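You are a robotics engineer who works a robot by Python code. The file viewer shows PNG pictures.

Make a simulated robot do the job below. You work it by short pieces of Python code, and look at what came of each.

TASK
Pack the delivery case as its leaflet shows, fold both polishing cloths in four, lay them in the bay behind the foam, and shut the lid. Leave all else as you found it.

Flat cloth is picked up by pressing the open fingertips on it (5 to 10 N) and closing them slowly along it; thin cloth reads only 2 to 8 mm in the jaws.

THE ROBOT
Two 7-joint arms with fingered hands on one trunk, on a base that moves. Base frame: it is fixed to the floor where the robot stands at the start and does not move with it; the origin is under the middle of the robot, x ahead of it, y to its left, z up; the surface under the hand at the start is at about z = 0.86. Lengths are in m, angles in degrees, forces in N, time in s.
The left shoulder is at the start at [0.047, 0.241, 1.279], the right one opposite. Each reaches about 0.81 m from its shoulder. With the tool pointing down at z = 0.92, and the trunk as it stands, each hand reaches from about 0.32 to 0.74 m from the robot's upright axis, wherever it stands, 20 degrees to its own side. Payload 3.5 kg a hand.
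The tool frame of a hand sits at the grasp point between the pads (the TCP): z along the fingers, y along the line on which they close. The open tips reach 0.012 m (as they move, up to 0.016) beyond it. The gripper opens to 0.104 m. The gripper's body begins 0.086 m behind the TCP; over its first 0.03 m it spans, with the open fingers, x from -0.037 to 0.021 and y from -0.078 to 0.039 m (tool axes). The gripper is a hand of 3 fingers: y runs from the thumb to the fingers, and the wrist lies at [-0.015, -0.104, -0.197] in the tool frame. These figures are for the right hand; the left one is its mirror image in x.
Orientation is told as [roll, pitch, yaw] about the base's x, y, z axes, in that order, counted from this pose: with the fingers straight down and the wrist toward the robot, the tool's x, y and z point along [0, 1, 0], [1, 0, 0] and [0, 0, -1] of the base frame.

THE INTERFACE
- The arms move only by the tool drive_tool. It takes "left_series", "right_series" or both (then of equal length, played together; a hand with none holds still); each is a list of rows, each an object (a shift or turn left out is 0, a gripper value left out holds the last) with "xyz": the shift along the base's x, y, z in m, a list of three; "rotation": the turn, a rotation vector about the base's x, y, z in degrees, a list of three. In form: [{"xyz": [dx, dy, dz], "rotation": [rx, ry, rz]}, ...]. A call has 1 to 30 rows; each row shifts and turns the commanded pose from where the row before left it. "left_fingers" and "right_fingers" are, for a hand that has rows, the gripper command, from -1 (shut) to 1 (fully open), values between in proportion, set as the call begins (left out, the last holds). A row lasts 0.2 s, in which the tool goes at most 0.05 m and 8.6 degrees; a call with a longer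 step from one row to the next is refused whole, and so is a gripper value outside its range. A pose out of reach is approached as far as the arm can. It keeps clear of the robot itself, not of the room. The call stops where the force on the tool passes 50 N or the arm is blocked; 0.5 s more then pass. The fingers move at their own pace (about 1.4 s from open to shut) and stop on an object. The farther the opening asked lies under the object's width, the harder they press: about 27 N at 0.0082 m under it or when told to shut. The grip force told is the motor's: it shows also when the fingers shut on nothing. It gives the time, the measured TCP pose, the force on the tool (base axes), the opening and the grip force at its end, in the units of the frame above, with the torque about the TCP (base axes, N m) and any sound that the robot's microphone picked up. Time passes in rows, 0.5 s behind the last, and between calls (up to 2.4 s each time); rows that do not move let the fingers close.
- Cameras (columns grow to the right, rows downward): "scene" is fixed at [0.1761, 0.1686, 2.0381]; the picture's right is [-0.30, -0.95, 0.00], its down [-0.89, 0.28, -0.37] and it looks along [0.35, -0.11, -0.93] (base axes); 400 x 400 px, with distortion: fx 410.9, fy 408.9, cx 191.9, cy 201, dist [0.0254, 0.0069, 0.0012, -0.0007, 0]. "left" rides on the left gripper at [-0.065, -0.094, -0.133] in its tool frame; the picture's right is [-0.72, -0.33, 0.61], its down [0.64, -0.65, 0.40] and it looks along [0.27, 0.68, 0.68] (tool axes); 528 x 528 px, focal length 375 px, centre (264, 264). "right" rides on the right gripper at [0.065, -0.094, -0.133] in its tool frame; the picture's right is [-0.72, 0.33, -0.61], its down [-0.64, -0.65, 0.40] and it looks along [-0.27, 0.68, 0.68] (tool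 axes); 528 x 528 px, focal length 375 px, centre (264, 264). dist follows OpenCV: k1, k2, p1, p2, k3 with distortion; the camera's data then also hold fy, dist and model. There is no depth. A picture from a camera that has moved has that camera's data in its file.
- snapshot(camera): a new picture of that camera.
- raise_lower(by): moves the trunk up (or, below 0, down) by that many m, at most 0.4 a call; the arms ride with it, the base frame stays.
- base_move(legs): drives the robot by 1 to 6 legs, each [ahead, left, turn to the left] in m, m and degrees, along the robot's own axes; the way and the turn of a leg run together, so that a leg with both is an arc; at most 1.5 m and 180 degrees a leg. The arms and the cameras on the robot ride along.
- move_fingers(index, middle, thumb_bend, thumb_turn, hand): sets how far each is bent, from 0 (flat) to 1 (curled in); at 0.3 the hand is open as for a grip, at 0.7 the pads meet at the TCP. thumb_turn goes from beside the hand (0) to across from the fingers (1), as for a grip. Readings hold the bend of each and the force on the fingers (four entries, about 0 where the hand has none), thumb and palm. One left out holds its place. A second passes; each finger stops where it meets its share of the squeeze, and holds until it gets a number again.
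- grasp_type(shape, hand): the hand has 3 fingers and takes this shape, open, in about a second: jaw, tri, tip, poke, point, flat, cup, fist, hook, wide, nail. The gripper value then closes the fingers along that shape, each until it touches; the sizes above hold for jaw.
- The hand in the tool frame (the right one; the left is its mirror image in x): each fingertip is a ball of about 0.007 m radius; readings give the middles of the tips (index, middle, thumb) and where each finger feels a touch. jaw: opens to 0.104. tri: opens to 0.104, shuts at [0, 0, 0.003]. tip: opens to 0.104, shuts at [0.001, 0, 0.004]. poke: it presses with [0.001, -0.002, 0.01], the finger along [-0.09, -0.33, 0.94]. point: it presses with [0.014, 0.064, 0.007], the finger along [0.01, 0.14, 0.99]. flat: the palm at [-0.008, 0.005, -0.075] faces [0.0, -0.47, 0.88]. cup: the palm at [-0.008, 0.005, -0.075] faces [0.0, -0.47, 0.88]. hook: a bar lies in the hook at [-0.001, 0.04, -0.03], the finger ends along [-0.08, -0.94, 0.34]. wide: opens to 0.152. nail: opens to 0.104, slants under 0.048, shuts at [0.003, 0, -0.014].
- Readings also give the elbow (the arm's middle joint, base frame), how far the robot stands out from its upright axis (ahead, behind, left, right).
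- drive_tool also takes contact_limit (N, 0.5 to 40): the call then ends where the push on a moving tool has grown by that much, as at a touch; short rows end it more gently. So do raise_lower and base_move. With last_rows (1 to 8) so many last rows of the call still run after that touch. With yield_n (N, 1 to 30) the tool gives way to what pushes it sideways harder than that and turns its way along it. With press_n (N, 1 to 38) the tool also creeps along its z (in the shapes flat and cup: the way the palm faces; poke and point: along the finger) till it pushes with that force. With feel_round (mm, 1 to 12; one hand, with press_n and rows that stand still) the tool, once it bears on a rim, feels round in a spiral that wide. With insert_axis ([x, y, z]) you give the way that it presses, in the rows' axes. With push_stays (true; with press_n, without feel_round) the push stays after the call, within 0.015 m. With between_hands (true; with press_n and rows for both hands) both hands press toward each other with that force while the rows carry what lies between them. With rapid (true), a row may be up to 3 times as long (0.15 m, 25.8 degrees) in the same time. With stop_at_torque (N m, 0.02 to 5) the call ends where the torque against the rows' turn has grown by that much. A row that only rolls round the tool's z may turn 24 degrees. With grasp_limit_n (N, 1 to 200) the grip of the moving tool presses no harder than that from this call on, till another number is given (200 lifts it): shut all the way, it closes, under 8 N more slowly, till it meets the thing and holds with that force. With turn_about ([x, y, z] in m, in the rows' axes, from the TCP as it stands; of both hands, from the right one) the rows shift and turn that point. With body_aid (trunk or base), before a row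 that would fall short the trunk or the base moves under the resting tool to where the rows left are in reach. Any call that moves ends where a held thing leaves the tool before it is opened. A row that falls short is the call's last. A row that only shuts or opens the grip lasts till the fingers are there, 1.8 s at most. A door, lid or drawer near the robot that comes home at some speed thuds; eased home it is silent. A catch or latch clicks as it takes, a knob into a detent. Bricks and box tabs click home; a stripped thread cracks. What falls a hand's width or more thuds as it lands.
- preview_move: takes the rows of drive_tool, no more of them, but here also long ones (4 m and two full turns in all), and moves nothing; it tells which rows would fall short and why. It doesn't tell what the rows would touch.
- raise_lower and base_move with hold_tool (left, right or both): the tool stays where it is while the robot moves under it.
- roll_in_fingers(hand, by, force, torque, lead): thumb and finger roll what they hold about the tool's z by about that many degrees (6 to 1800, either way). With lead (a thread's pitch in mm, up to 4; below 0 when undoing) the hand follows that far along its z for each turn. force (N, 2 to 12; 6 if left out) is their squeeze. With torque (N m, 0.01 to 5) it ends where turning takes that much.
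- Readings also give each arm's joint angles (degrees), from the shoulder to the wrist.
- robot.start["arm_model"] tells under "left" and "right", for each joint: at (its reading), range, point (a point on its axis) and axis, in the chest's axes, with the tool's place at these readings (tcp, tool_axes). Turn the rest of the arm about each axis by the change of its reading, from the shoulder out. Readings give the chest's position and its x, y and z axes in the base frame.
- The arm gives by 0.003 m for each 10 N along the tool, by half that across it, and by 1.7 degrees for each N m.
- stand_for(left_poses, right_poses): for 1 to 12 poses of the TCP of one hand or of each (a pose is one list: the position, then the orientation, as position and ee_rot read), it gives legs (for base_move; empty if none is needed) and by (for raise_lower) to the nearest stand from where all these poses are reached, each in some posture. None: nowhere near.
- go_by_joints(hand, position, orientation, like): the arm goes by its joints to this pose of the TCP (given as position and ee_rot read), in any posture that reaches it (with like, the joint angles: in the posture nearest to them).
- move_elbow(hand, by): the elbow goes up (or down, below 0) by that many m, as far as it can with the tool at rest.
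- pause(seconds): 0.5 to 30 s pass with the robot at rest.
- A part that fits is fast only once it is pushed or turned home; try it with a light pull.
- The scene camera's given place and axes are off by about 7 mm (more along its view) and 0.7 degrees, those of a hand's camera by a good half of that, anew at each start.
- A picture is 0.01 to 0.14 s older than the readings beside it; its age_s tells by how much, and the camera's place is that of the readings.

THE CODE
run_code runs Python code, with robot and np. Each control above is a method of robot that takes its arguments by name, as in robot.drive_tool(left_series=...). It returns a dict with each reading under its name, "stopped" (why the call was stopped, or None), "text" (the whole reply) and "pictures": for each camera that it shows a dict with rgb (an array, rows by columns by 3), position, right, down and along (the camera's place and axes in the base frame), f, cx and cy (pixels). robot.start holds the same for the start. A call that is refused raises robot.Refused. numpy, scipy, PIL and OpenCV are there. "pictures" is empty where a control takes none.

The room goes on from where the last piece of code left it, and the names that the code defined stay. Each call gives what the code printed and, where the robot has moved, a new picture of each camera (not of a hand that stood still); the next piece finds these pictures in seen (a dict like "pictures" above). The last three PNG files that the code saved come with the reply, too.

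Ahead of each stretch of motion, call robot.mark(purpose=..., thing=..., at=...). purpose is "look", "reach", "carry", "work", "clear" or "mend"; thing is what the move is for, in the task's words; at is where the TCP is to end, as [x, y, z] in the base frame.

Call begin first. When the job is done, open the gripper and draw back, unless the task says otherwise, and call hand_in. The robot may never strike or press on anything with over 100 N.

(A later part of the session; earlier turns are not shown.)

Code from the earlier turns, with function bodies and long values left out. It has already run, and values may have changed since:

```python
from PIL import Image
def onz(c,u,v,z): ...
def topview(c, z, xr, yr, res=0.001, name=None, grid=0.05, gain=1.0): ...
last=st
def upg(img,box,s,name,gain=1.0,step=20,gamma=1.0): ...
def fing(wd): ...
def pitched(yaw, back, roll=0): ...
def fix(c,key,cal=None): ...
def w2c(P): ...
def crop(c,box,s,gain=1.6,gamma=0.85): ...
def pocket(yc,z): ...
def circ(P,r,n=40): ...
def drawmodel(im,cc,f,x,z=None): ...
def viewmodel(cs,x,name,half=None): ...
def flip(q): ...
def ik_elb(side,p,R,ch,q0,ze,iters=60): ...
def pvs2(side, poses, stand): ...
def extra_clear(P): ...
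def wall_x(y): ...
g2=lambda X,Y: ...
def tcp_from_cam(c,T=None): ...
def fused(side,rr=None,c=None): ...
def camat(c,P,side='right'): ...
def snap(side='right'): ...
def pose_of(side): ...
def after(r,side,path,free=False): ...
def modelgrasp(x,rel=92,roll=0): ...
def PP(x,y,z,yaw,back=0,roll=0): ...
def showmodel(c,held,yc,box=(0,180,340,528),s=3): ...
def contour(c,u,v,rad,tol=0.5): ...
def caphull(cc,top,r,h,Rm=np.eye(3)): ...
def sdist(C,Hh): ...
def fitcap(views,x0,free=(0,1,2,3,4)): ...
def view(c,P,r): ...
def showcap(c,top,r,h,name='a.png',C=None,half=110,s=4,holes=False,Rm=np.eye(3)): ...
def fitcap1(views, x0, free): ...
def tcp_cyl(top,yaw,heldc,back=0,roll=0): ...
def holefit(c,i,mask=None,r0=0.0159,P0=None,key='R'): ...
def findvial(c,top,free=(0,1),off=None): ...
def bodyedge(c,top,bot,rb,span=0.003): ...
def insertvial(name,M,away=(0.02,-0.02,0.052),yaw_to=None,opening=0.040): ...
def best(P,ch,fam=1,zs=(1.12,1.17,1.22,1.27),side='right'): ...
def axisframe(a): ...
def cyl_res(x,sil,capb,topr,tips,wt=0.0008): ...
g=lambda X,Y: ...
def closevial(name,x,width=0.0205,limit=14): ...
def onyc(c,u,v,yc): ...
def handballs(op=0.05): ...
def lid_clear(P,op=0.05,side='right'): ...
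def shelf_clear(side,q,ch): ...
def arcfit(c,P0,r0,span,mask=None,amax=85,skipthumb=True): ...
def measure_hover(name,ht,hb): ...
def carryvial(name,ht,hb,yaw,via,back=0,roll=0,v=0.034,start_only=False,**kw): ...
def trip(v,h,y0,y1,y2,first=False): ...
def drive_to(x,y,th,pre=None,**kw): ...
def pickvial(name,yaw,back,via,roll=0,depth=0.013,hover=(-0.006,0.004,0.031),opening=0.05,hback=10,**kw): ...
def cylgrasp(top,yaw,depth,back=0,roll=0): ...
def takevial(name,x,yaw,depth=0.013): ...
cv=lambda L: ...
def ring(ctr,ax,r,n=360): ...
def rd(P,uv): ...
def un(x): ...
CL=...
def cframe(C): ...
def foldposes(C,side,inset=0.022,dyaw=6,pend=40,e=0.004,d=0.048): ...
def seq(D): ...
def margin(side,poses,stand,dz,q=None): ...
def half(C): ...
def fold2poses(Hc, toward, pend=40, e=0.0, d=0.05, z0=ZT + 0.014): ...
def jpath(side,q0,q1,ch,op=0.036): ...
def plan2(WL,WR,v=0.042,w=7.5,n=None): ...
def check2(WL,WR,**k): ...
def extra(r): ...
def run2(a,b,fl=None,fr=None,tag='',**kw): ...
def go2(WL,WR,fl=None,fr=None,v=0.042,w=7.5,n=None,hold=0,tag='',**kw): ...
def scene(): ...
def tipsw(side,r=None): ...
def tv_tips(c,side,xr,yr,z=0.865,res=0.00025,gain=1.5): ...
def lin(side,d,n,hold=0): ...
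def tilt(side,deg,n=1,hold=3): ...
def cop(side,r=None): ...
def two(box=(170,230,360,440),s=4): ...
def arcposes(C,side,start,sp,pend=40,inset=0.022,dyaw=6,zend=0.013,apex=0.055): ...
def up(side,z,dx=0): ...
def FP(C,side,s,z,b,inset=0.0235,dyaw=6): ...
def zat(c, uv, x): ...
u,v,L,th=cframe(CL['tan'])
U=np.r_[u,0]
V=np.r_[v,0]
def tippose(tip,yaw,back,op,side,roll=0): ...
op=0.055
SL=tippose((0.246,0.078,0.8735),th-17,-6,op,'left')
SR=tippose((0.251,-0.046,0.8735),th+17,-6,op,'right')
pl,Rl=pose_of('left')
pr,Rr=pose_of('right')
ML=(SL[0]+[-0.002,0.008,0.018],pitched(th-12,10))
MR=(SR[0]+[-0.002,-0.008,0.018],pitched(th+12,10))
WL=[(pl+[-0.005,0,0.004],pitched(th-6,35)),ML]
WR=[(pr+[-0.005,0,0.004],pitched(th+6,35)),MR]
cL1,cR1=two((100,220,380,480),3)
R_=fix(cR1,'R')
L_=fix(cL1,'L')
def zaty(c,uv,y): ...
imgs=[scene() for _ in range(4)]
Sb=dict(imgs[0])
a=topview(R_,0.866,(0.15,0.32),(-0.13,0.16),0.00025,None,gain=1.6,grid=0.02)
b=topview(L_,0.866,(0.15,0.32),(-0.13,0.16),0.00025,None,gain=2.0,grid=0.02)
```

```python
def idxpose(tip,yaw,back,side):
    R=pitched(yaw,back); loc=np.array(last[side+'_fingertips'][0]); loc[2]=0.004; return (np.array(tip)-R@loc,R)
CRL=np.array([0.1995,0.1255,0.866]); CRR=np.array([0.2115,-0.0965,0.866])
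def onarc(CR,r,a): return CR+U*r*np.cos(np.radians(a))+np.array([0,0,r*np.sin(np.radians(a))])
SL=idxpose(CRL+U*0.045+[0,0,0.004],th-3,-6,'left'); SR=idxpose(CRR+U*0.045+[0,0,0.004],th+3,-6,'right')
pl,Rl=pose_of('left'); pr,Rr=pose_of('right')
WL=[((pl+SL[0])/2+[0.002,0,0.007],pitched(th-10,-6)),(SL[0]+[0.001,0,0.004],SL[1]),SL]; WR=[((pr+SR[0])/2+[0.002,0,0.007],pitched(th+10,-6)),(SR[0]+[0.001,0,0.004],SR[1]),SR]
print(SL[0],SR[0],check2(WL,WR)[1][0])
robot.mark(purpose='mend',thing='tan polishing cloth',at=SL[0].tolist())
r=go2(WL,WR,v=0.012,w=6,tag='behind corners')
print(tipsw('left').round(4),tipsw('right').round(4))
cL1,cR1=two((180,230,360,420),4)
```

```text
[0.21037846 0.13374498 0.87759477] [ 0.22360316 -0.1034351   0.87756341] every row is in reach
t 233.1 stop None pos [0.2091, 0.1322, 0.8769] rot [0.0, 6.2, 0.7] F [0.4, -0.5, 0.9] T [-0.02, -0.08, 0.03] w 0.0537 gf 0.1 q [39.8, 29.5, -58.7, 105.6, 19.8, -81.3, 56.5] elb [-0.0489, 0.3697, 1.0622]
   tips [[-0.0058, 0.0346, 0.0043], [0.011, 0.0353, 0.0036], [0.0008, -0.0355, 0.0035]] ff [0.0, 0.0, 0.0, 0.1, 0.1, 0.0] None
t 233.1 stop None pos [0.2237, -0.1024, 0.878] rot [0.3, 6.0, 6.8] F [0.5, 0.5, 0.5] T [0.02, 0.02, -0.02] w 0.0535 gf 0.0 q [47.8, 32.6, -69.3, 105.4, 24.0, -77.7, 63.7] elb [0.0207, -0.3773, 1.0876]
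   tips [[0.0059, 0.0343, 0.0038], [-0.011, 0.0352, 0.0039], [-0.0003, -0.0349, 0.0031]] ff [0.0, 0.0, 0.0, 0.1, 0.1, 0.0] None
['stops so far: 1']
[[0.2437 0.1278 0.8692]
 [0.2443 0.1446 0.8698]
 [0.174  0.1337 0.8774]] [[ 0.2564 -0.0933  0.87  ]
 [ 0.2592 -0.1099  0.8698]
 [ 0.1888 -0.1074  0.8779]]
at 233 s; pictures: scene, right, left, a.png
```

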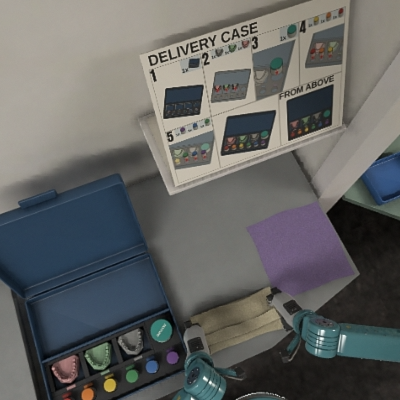

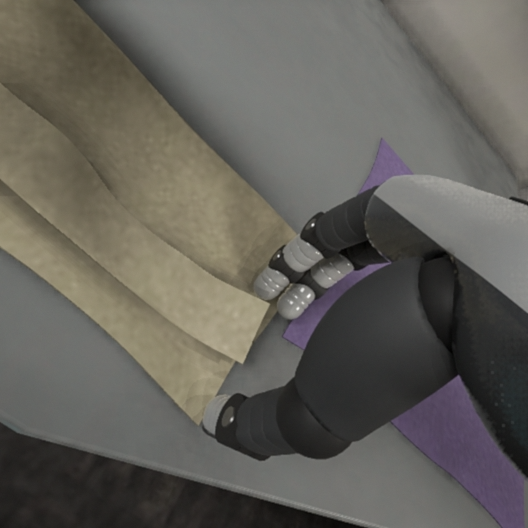

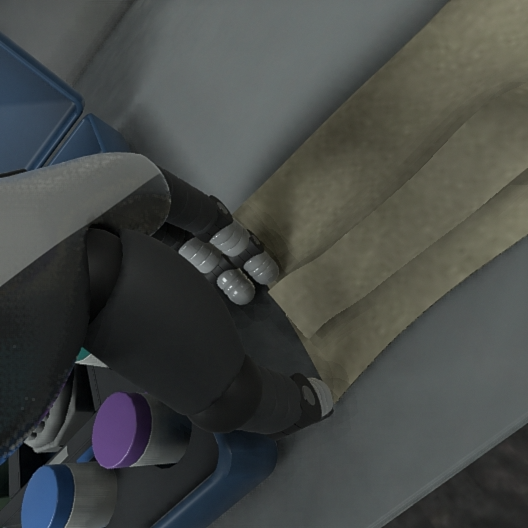

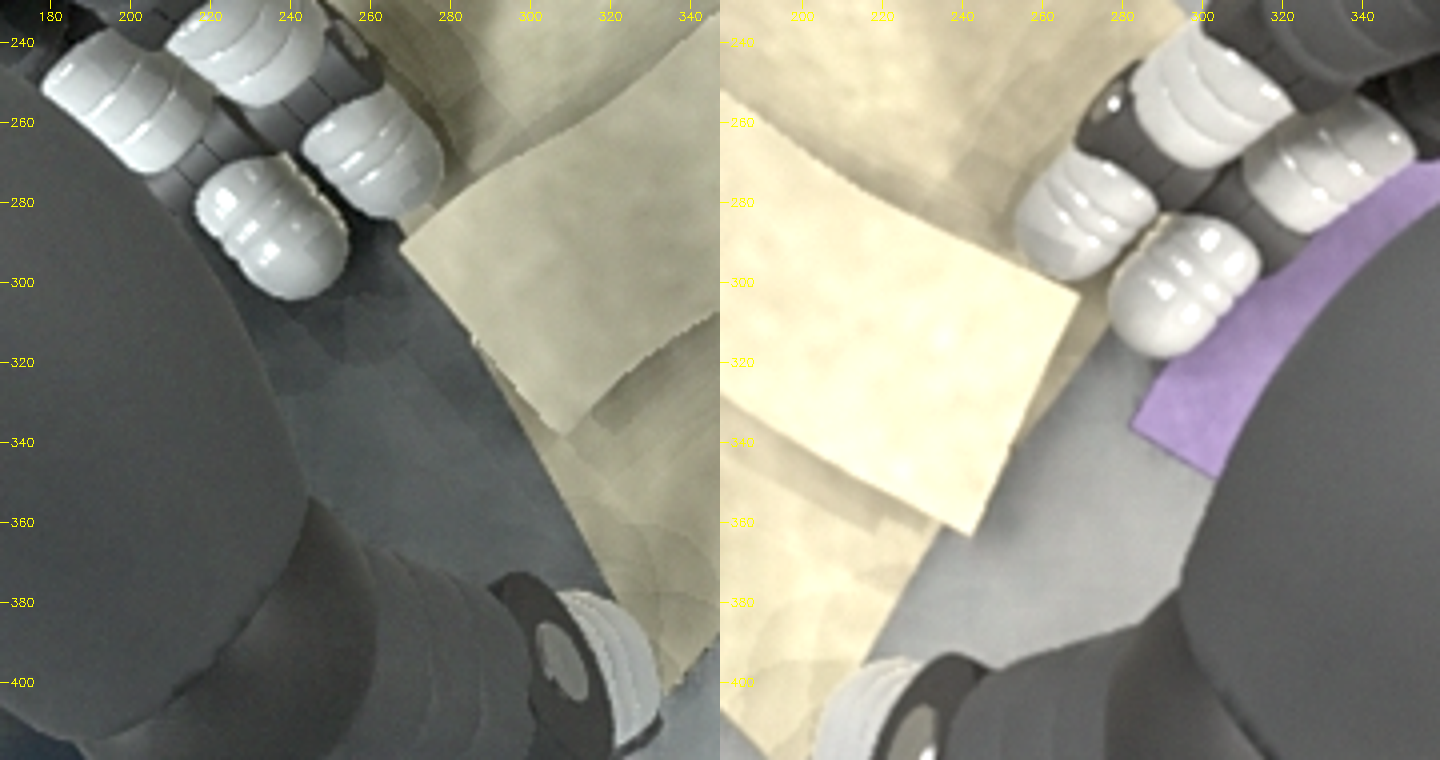

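```python
R_=fix(cR1,'R'); L_=fix(cL1,'L')
for z in (0.866,0.870,0.874): print(z,onz(R_,269,303,z).round(4),onz(R_,242,363,z).round(4),onz(L_,267.5,291,z).round(4),onz(L_,308,338,z).round(4))
CRL=np.array([0.1995,0.1245,0.866]); CRR=np.array([0.2115,-0.0955,0.866])
K=[(0.036,6),(0.033,14),(0.030,28),(0.028,42)]
WL=[idxpose(onarc(CRL,*k),th-3,-6,'left') for k in K]; WR=[idxpose(onarc(CRR,*k),th+3,-6,'right') for k in K]
r=go2(WL,WR,v=0.005,w=6,tag='page turn 1')
cL1,cR1=two((140,200,360,420),3)
```

```text
0.866 [ 0.2531 -0.1005  0.866 ] [ 0.2177 -0.1059  0.866 ] [0.2338 0.1328 0.866 ] [0.1992 0.1258 0.866 ]
0.87 [ 0.2501 -0.099   0.87  ] [ 0.2156 -0.1044  0.87  ] [0.231  0.1312 0.87  ] [0.1973 0.1244 0.87  ]
0.874 [ 0.247  -0.0976  0.874 ] [ 0.2134 -0.1028  0.874 ] [0.2282 0.1296 0.874 ] [0.1954 0.1229 0.874 ]
t 235.2 stop None pos [0.1869, 0.133, 0.8911] rot [0.0, 6.2, 0.6] F [0.1, 0.6, -0.1] T [-0.03, 0.01, 0.0] w 0.0539 gf 0.1 q [39.2, 31.5, -59.3, 112.4, 19.9, -85.4, 59.0] elb [-0.054, 0.3773, 1.0655]
   tips [[-0.0058, 0.0346, 0.0043], [0.011, 0.0353, 0.0036], [0.0008, -0.0355, 0.0035]] ff [0.0, 0.0, 0.1, 0.1, 0.0, 0.0] None
t 235.2 stop None pos [0.1991, -0.103, 0.8917] rot [-0.1, 6.1, 6.2] F [-0.1, 0.0, -0.2] T [-0.02, 0.01, 0.01] w 0.0535 gf 0.2 q [46.9, 34.1, -69.1, 112.4, 23.2, -83.1, 66.2] elb [0.0127, -0.3877, 1.0882]
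   tips [[0.0059, 0.0343, 0.0038], [-0.011, 0.0352, 0.0039], [-0.0003, -0.0349, 0.0031]] ff [0.0, 0.0, 0.0, 0.1, 0.0, 0.1] None
['stops so far: 1']
at 235 s; pictures: scene, right, left, a.png
```

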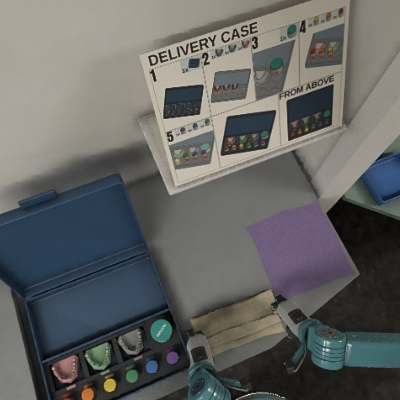

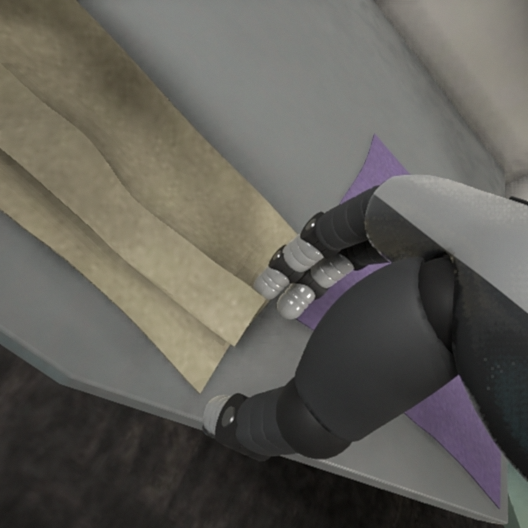

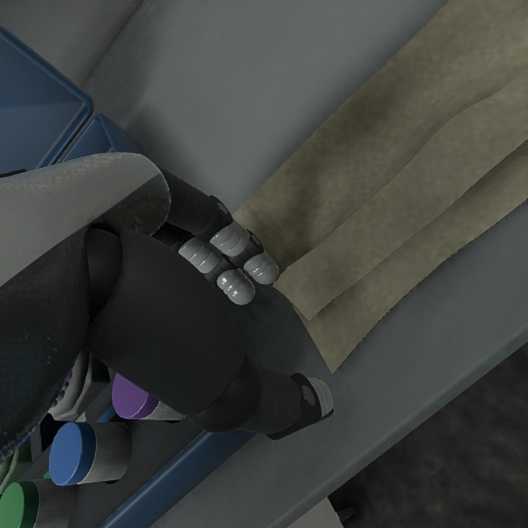

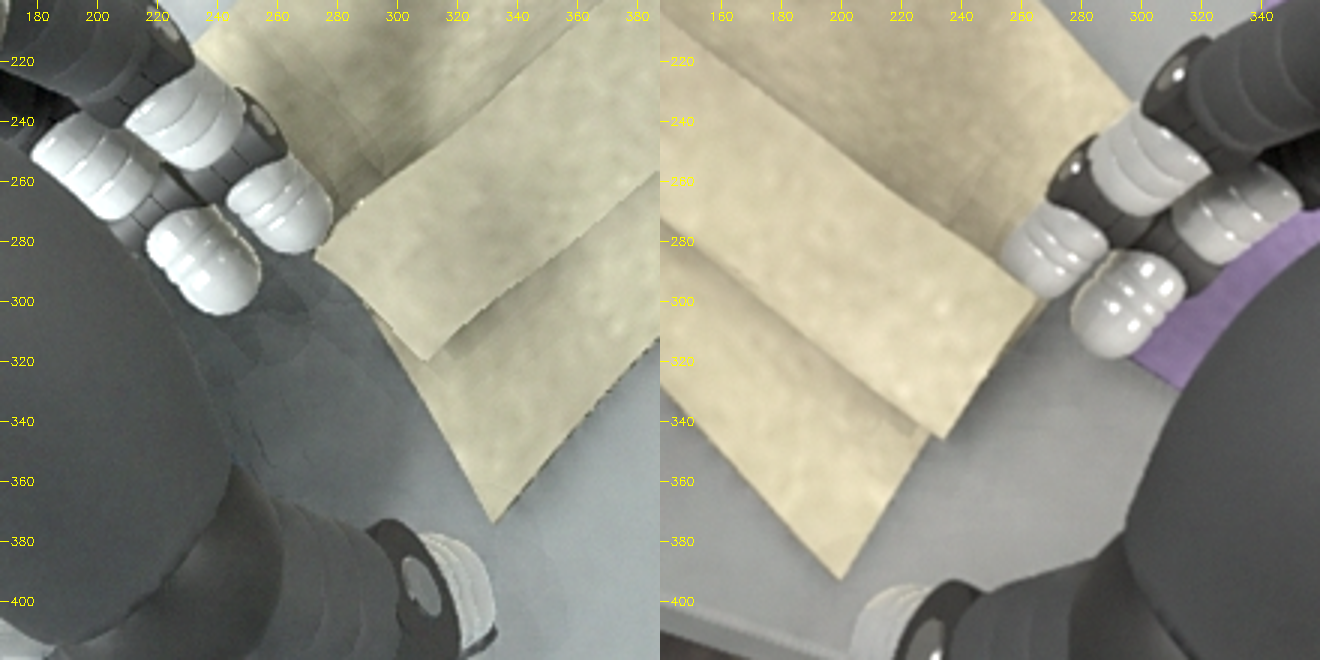

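```python
R_=fix(cR1,'R'); L_=fix(cL1,'L')
for z in (0.864,0.868,0.872): print(z,'crest',onz(R_,234,346,z).round(4),onz(L_,309,320,z).round(4))
print('lower corners',onz(R_,199,393,0.861).round(4),onz(L_,332,374,0.861).round(4))
for z in (0.878,0.882,0.886): print(z,'flap corner',onz(R_,265,299,z).round(4),onz(L_,272,286,z).round(4))
print(tipsw('left')[0],tipsw('right')[0])
imgs=[scene() for _ in range(2)]; Sb=dict(imgs[0]); Sb['rgb']=np.mean([i['rgb'] for i in imgs],0).astype(np.uint8)
topview(Sb,0.868,(0.15,0.32),(-0.13,0.16),0.00028,'a.png',gain=1.4,grid=0.02)
a=topview(R_,0.866,(0.15,0.32),(-0.13,0.16),0.0003,None,gain=1.6,grid=0.02); b=topview(L_,0.866,(0.15,0.32),(-0.13,0.16),0.0003,None,gain=2.0,grid=0.02)
Image.fromarray(np.vstack([a,b])).save('b.png')
```

```text
0.864 crest [ 0.2059 -0.1047  0.864 ] [0.1922 0.1253 0.864 ]
0.868 crest [ 0.2037 -0.1033  0.868 ] [0.1901 0.124  0.868 ]
0.872 crest [ 0.2015 -0.1019  0.872 ] [0.188  0.1227 0.872 ]
lower corners [ 0.177  -0.1044  0.861 ] [0.1636 0.1299 0.861 ]
0.878 flap corner [ 0.2308 -0.0994  0.878 ] [0.2138 0.1291 0.878 ]
0.882 flap corner [ 0.2277 -0.098   0.882 ] [0.2109 0.1276 0.882 ]
0.886 flap corner [ 0.2247 -0.0966  0.886 ] [0.2081 0.1261 0.886 ]
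[0.22086354 0.12668129 0.88381651] [ 0.2320422  -0.09409416  0.88450646]
at 235 s; pictures: a.png, b.png
```

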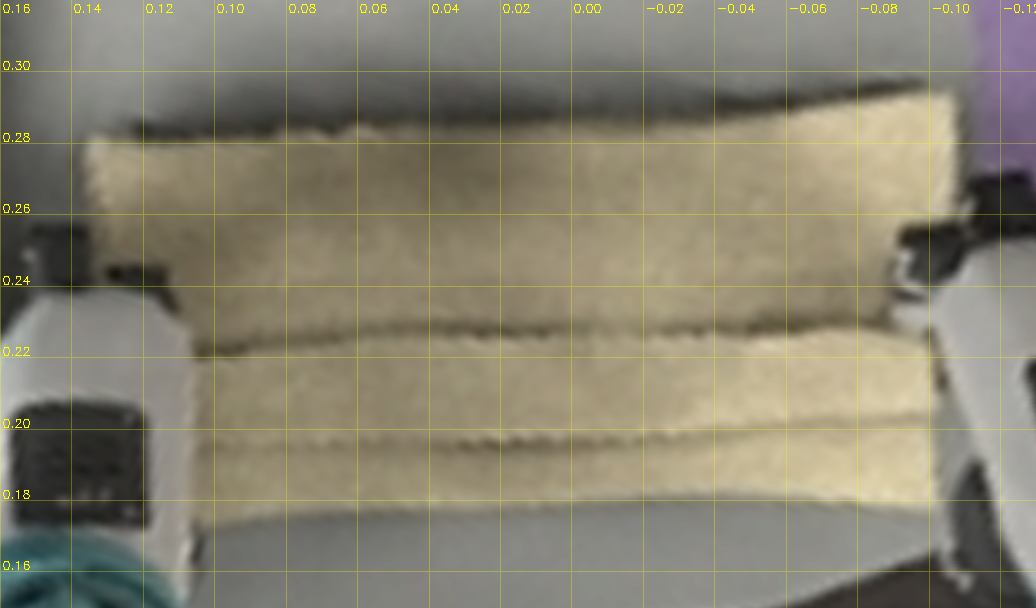

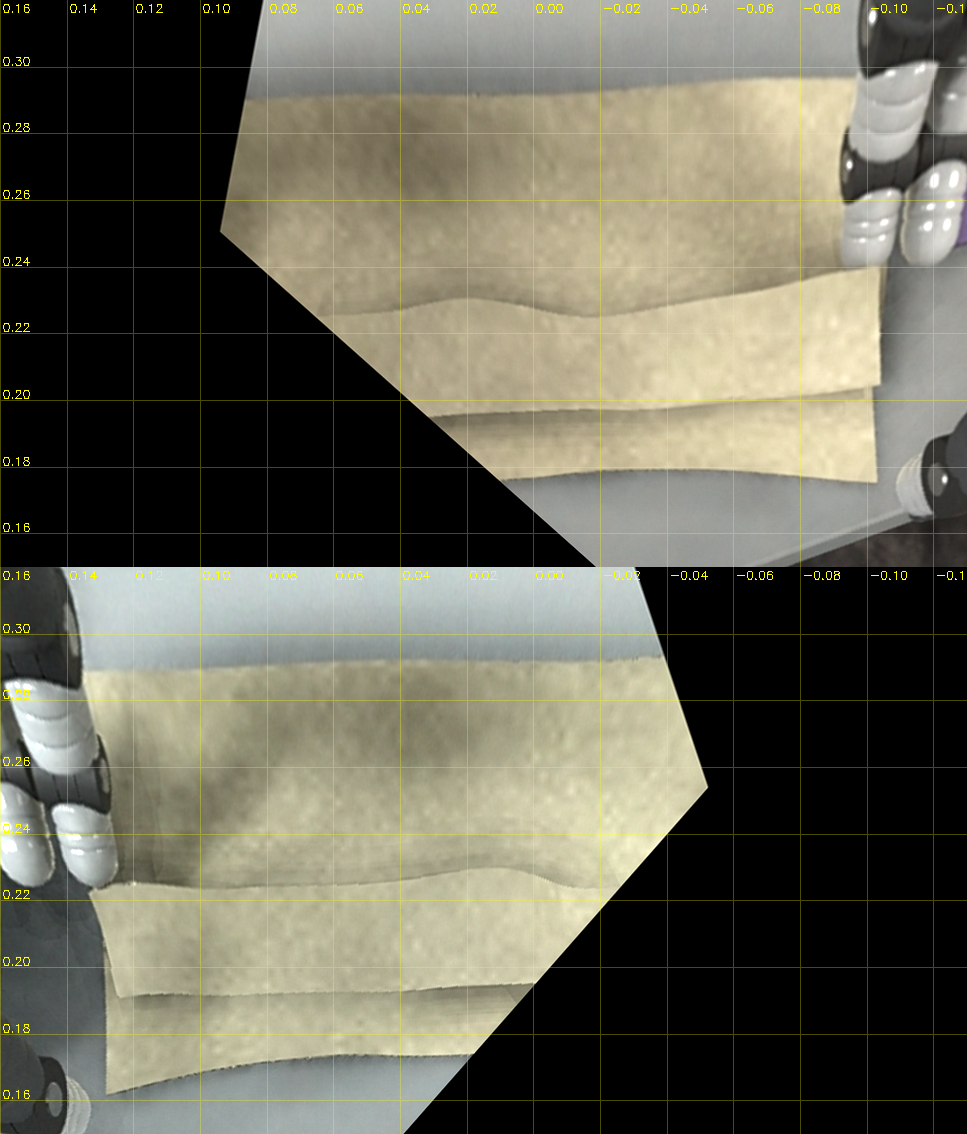

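```python
def rel(side,ds):
    p,R=pose_of(side); return [(p+U*a+V*b*(1 if side=='left' else -1)+np.array([0,0,c]),R) for a,b,c in ds]
ds=[(-0.009,0,0.0042),(-0.019,0,0.005),(-0.023,0,0.002)]
r=go2(rel('left',[(a-0.001,b,c-0.001) for a,b,c in ds]),rel('right',ds),v=0.005,w=6,tag='page turn 2')
cL1,cR1=two((100,170,360,420),3); print(tipsw('left')[0],tipsw('right')[0])
Sb=scene(); topview(Sb,0.868,(0.14,0.32),(-0.13,0.16),0.00028,'b.png',gain=1.4,grid=0.02);
```

```text
t 237.0 stop None pos [0.1622, 0.1302, 0.8926] rot [0.0, 6.2, 0.6] F [-0.4, -0.3, 0.2] T [0.05, -0.02, -0.02] w 0.0539 gf 0.1 q [36.8, 32.9, -59.9, 117.4, 17.9, -87.7, 61.2] elb [-0.0647, 0.3793, 1.0592]
   tips [[-0.0058, 0.0346, 0.0043], [0.011, 0.0353, 0.0036], [0.0008, -0.0355, 0.0035]] ff [0.2, 0.0, 0.0, 0.0, 0.1, 0.0] None
t 237.0 stop None pos [0.1765, -0.1055, 0.8945] rot [-0.1, 6.1, 6.2] F [0.4, -0.5, 0.6] T [-0.01, -0.01, 0.01] w 0.0535 gf 0.0 q [45.0, 35.5, -69.5, 117.4, 21.6, -85.6, 68.3] elb [0.0029, -0.3941, 1.0881]
   tips [[0.0059, 0.0343, 0.0038], [-0.011, 0.0352, 0.0039], [-0.0003, -0.0349, 0.0031]] ff [0.1, 0.0, 0.0, 0.0, 0.0, 0.0] None
['stops so far: 1']
[0.19686517 0.12518237 0.88448911] [ 0.20891524 -0.09599508  0.8866353 ]
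at 237 s; pictures: scene, right, left, a.png, b.png
```

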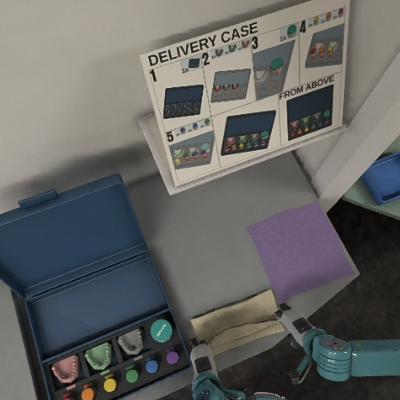

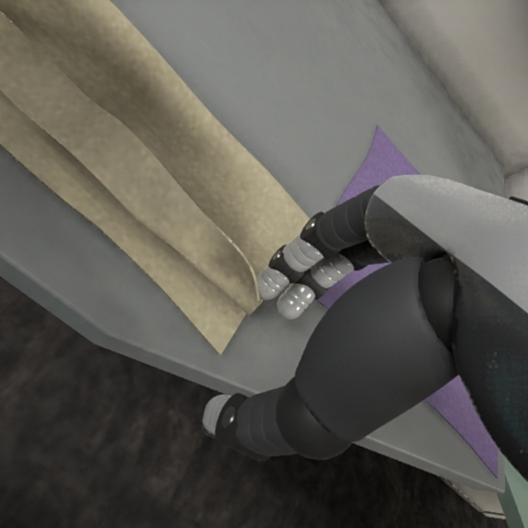

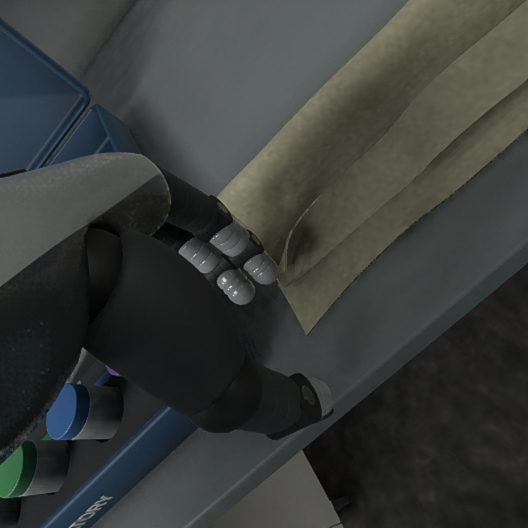

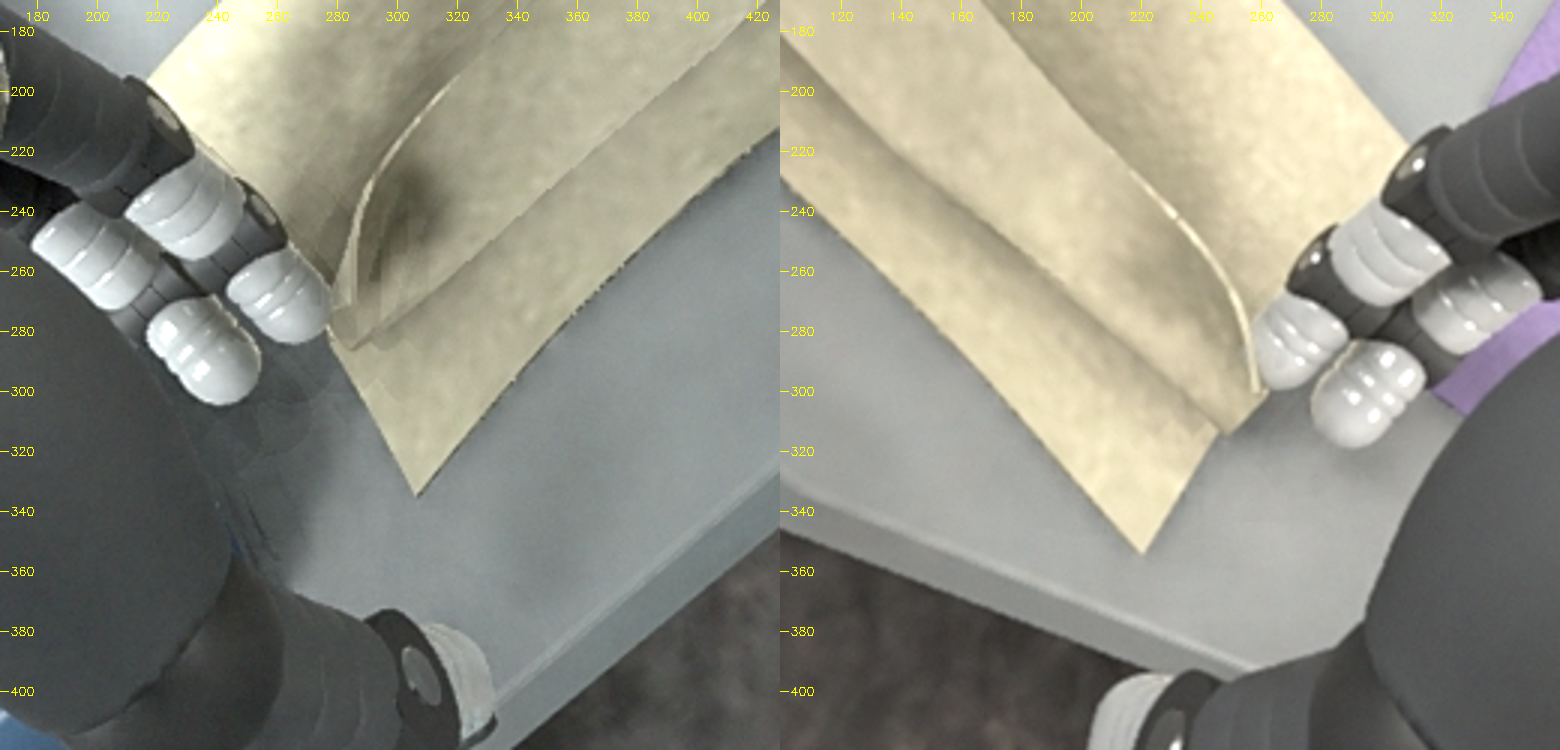

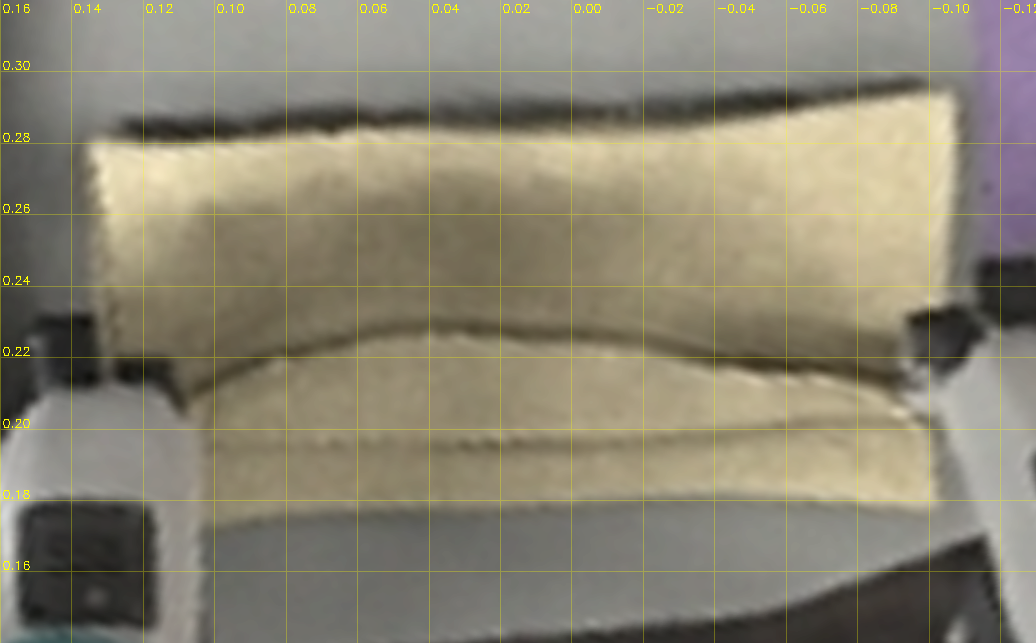

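```python
R_=fix(cR1,'R'); L_=fix(cL1,'L')
for z in (0.864,0.868): print(z,'crest',onz(R_,248,314,z).round(4),onz(L_,285,286,z).round(4))
for z in (0.880,0.885,0.890,0.895,0.9): print(z,'flap corner',onz(R_,258.5,300,z).round(4),onz(L_,285,271,z).round(4),'side',onz(R_,262.5,301,z).round(4),onz(L_,279,270,z).round(4))
print(tipsw('left'),tipsw('right'))
A,_=crop(cL1,(235,215,335,315),8,2.2,0.8); B,_=crop(cR1,(200,230,300,330),8,1.5,0.85); Image.fromarray(np.hstack([A,B])).save('a.png')
```

```text
0.864 crest [ 0.2042 -0.1036  0.864 ] [0.1944 0.1263 0.864 ]
0.868 crest [ 0.2015 -0.1023  0.868 ] [0.1917 0.1249 0.868 ]
0.88 flap corner [ 0.2043 -0.0987  0.88  ] [0.1908 0.1168 0.88  ] side [ 0.2057 -0.1008  0.88  ] [0.1938 0.1194 0.88  ]
0.885 flap corner [ 0.2006 -0.097   0.885 ] [0.1872 0.1153 0.885 ] side [ 0.2019 -0.0991  0.885 ] [0.1901 0.1177 0.885 ]
0.89 flap corner [ 0.1969 -0.0954  0.89  ] [0.1836 0.1137 0.89  ] side [ 0.1982 -0.0974  0.89  ] [0.1864 0.1161 0.89  ]
0.895 flap corner [ 0.1932 -0.0937  0.895 ] [0.18   0.1121 0.895 ] side [ 0.1945 -0.0957  0.895 ] [0.1827 0.1144 0.895 ]
0.9 flap corner [ 0.1895 -0.0921  0.9   ] [0.1764 0.1105 0.9   ] side [ 0.1907 -0.0939  0.9   ] [0.179  0.1128 0.9   ]
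[[0.19686517 0.12518237 0.88448911]
 [0.19747379 0.14198929 0.88510332]
 [0.12719539 0.13111235 0.8928058 ]] [[ 0.20891524 -0.09599508  0.8866353 ]
 [ 0.21164585 -0.11269684  0.88647727]
 [ 0.14127255 -0.10967088  0.89469805]]
at 237 s; pictures: a.png
```

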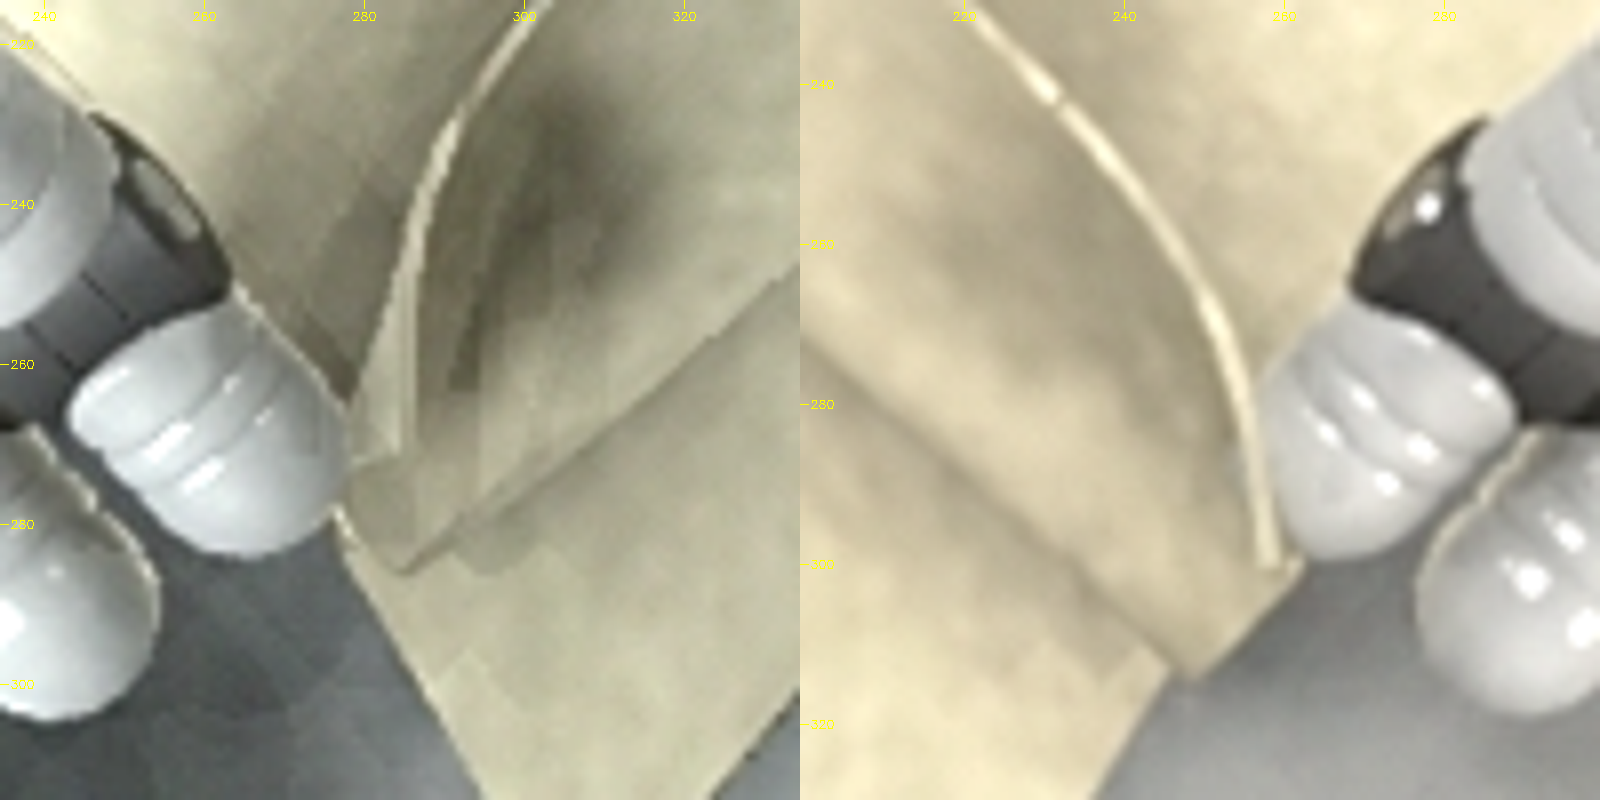

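```python
r=go2(rel('left',[(0.005,-0.006,-0.002),(0.007,-0.018,-0.003),(0.006,-0.030,-0.003)]),rel('right',[(0.003,-0.005,-0.003),(0.005,-0.015,-0.005),(0.004,-0.024,-0.005)]),v=0.006,w=6,tag='page turn 3')
cL1,cR1=two((100,170,360,420),3); print(tipsw('left'),tipsw('right'))
Sb=scene(); topview(Sb,0.868,(0.14,0.32),(-0.13,0.16),0.00028,'b.png',gain=1.4,grid=0.02);
```

```text
t 239.0 stop None pos [0.1697, 0.0996, 0.8906] rot [0.0, 6.2, 0.6] F [-0.1, 0.1, -0.6] T [-0.01, 0.0, -0.02] w 0.0539 gf 0.2 q [38.1, 27.0, -61.4, 113.4, 15.9, -89.3, 61.6] elb [-0.0491, 0.3534, 1.0535]
   tips [[-0.0058, 0.0346, 0.0043], [0.011, 0.0353, 0.0036], [0.0008, -0.0355, 0.0035]] ff [0.1, 0.1, 0.0, 0.0, 0.1, 0.1] None
t 239.0 stop None pos [0.1793, -0.0825, 0.89] rot [-0.1, 6.1, 6.2] F [-0.5, -0.4, -0.1] T [-0.01, 0.01, 0.0] w 0.0535 gf 0.1 q [45.4, 30.8, -70.3, 114.1, 20.0, -86.8, 68.7] elb [0.01, -0.3703, 1.0792]
   tips [[0.0059, 0.0343, 0.0038], [-0.011, 0.0352, 0.0039], [-0.0003, -0.0349, 0.0031]] ff [0.0, 0.0, 0.0, 0.0, 0.0, 0.1] None
['stops so far: 1']
[[0.20401811 0.0946863  0.88153729]
 [0.20462707 0.11149333 0.88214799]
 [0.13435317 0.10061775 0.8898934 ]] [[ 0.21182491 -0.07277967  0.88236662]
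 [ 0.21454646 -0.089483    0.8822181 ]
 [ 0.14417153 -0.08641447  0.89040917]]
at 239 s; pictures: scene, right, left, a.png, b.png
```

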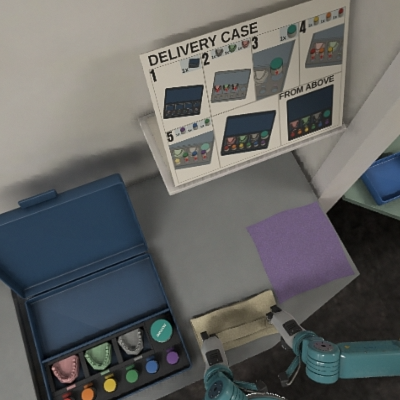

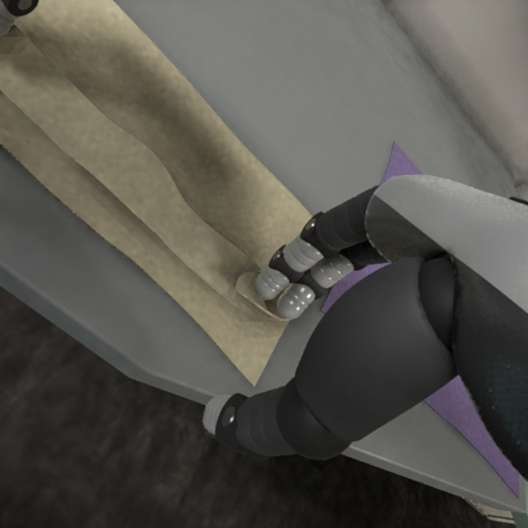

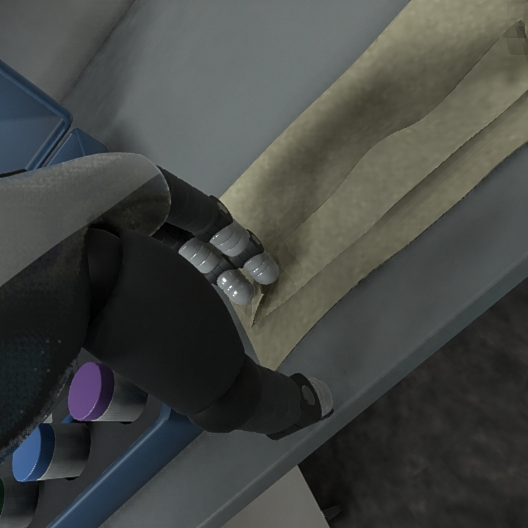

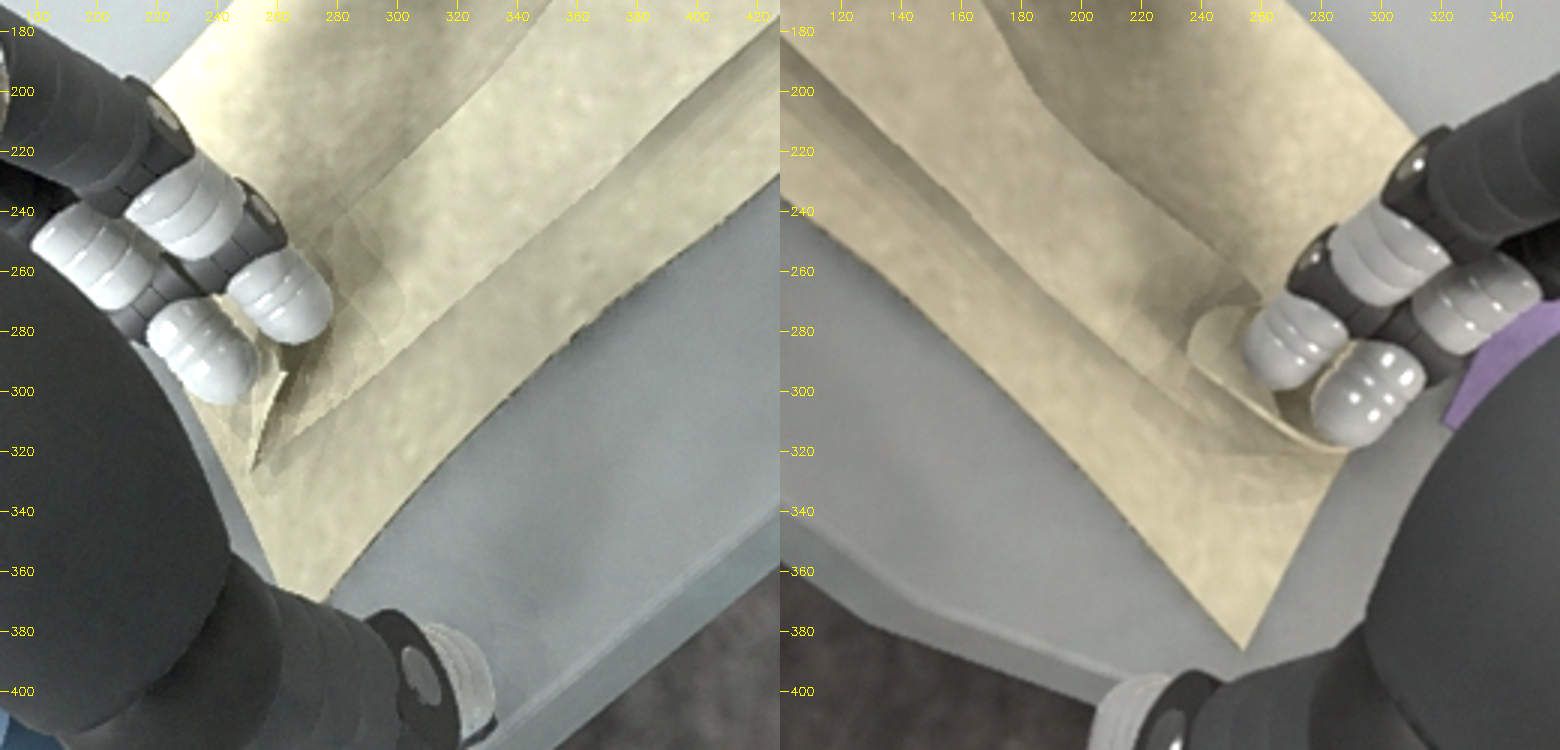

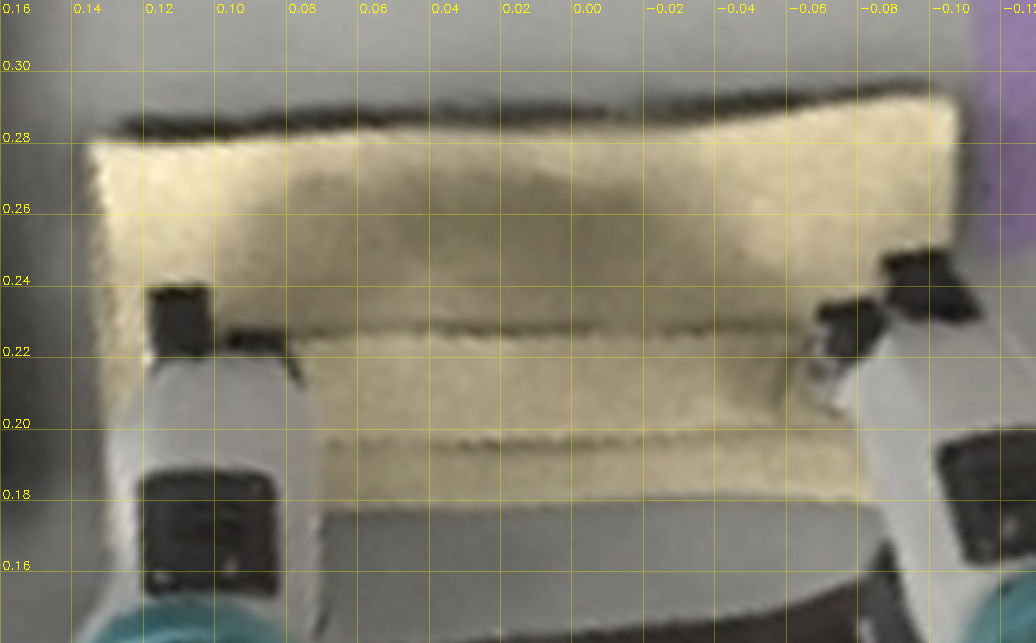

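```python
R_=fix(cR1,'R'); L_=fix(cL1,'L')
for z in (0.864,0.87,0.876,0.882,0.888): print(z,'R end',onz(R_,288,320,z).round(3)[:2],'mid',onz(R_,262,307,z).round(3)[:2],'corner',onz(R_,237,288,z).round(3)[:2],'top',onz(R_,248,272,z).round(3)[:2],'| L',onz(L_,251,326,z).round(3)[:2],onz(L_,262,294,z).round(3)[:2])
A,_=crop(cL1,(215,245,315,345),8,2.2,0.8); B,_=crop(cR1,(215,245,315,345),8,1.5,0.85); Image.fromarray(np.hstack([A,B])).save('a.png')
A,_=crop(cL1,(448,0,528,100),8,2.2,0.8); B,_=crop(cR1,(0,0,80,100),8,1.8,0.8); Image.fromarray(np.hstack([A,B])).save('b.png')
```

```text
0.864 R end [ 0.221 -0.101] mid [ 0.214 -0.083] corner [ 0.211 -0.065] top [ 0.224 -0.065] | L [0.193 0.124] [0.205 0.109]
0.87 R end [ 0.216 -0.098] mid [ 0.21  -0.081] corner [ 0.207 -0.064] top [ 0.22  -0.063] | L [0.19  0.121] [0.201 0.107]
0.876 R end [ 0.212 -0.096] mid [ 0.205 -0.079] corner [ 0.203 -0.062] top [ 0.215 -0.062] | L [0.186 0.118] [0.197 0.104]
0.882 R end [ 0.207 -0.093] mid [ 0.201 -0.077] corner [ 0.198 -0.061] top [ 0.21 -0.06] | L [0.182 0.115] [0.193 0.102]
0.888 R end [ 0.203 -0.09 ] mid [ 0.197 -0.075] corner [ 0.194 -0.059] top [ 0.205 -0.059] | L [0.178 0.112] [0.188 0.099]
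at 239 s; pictures: a.png, b.png
```

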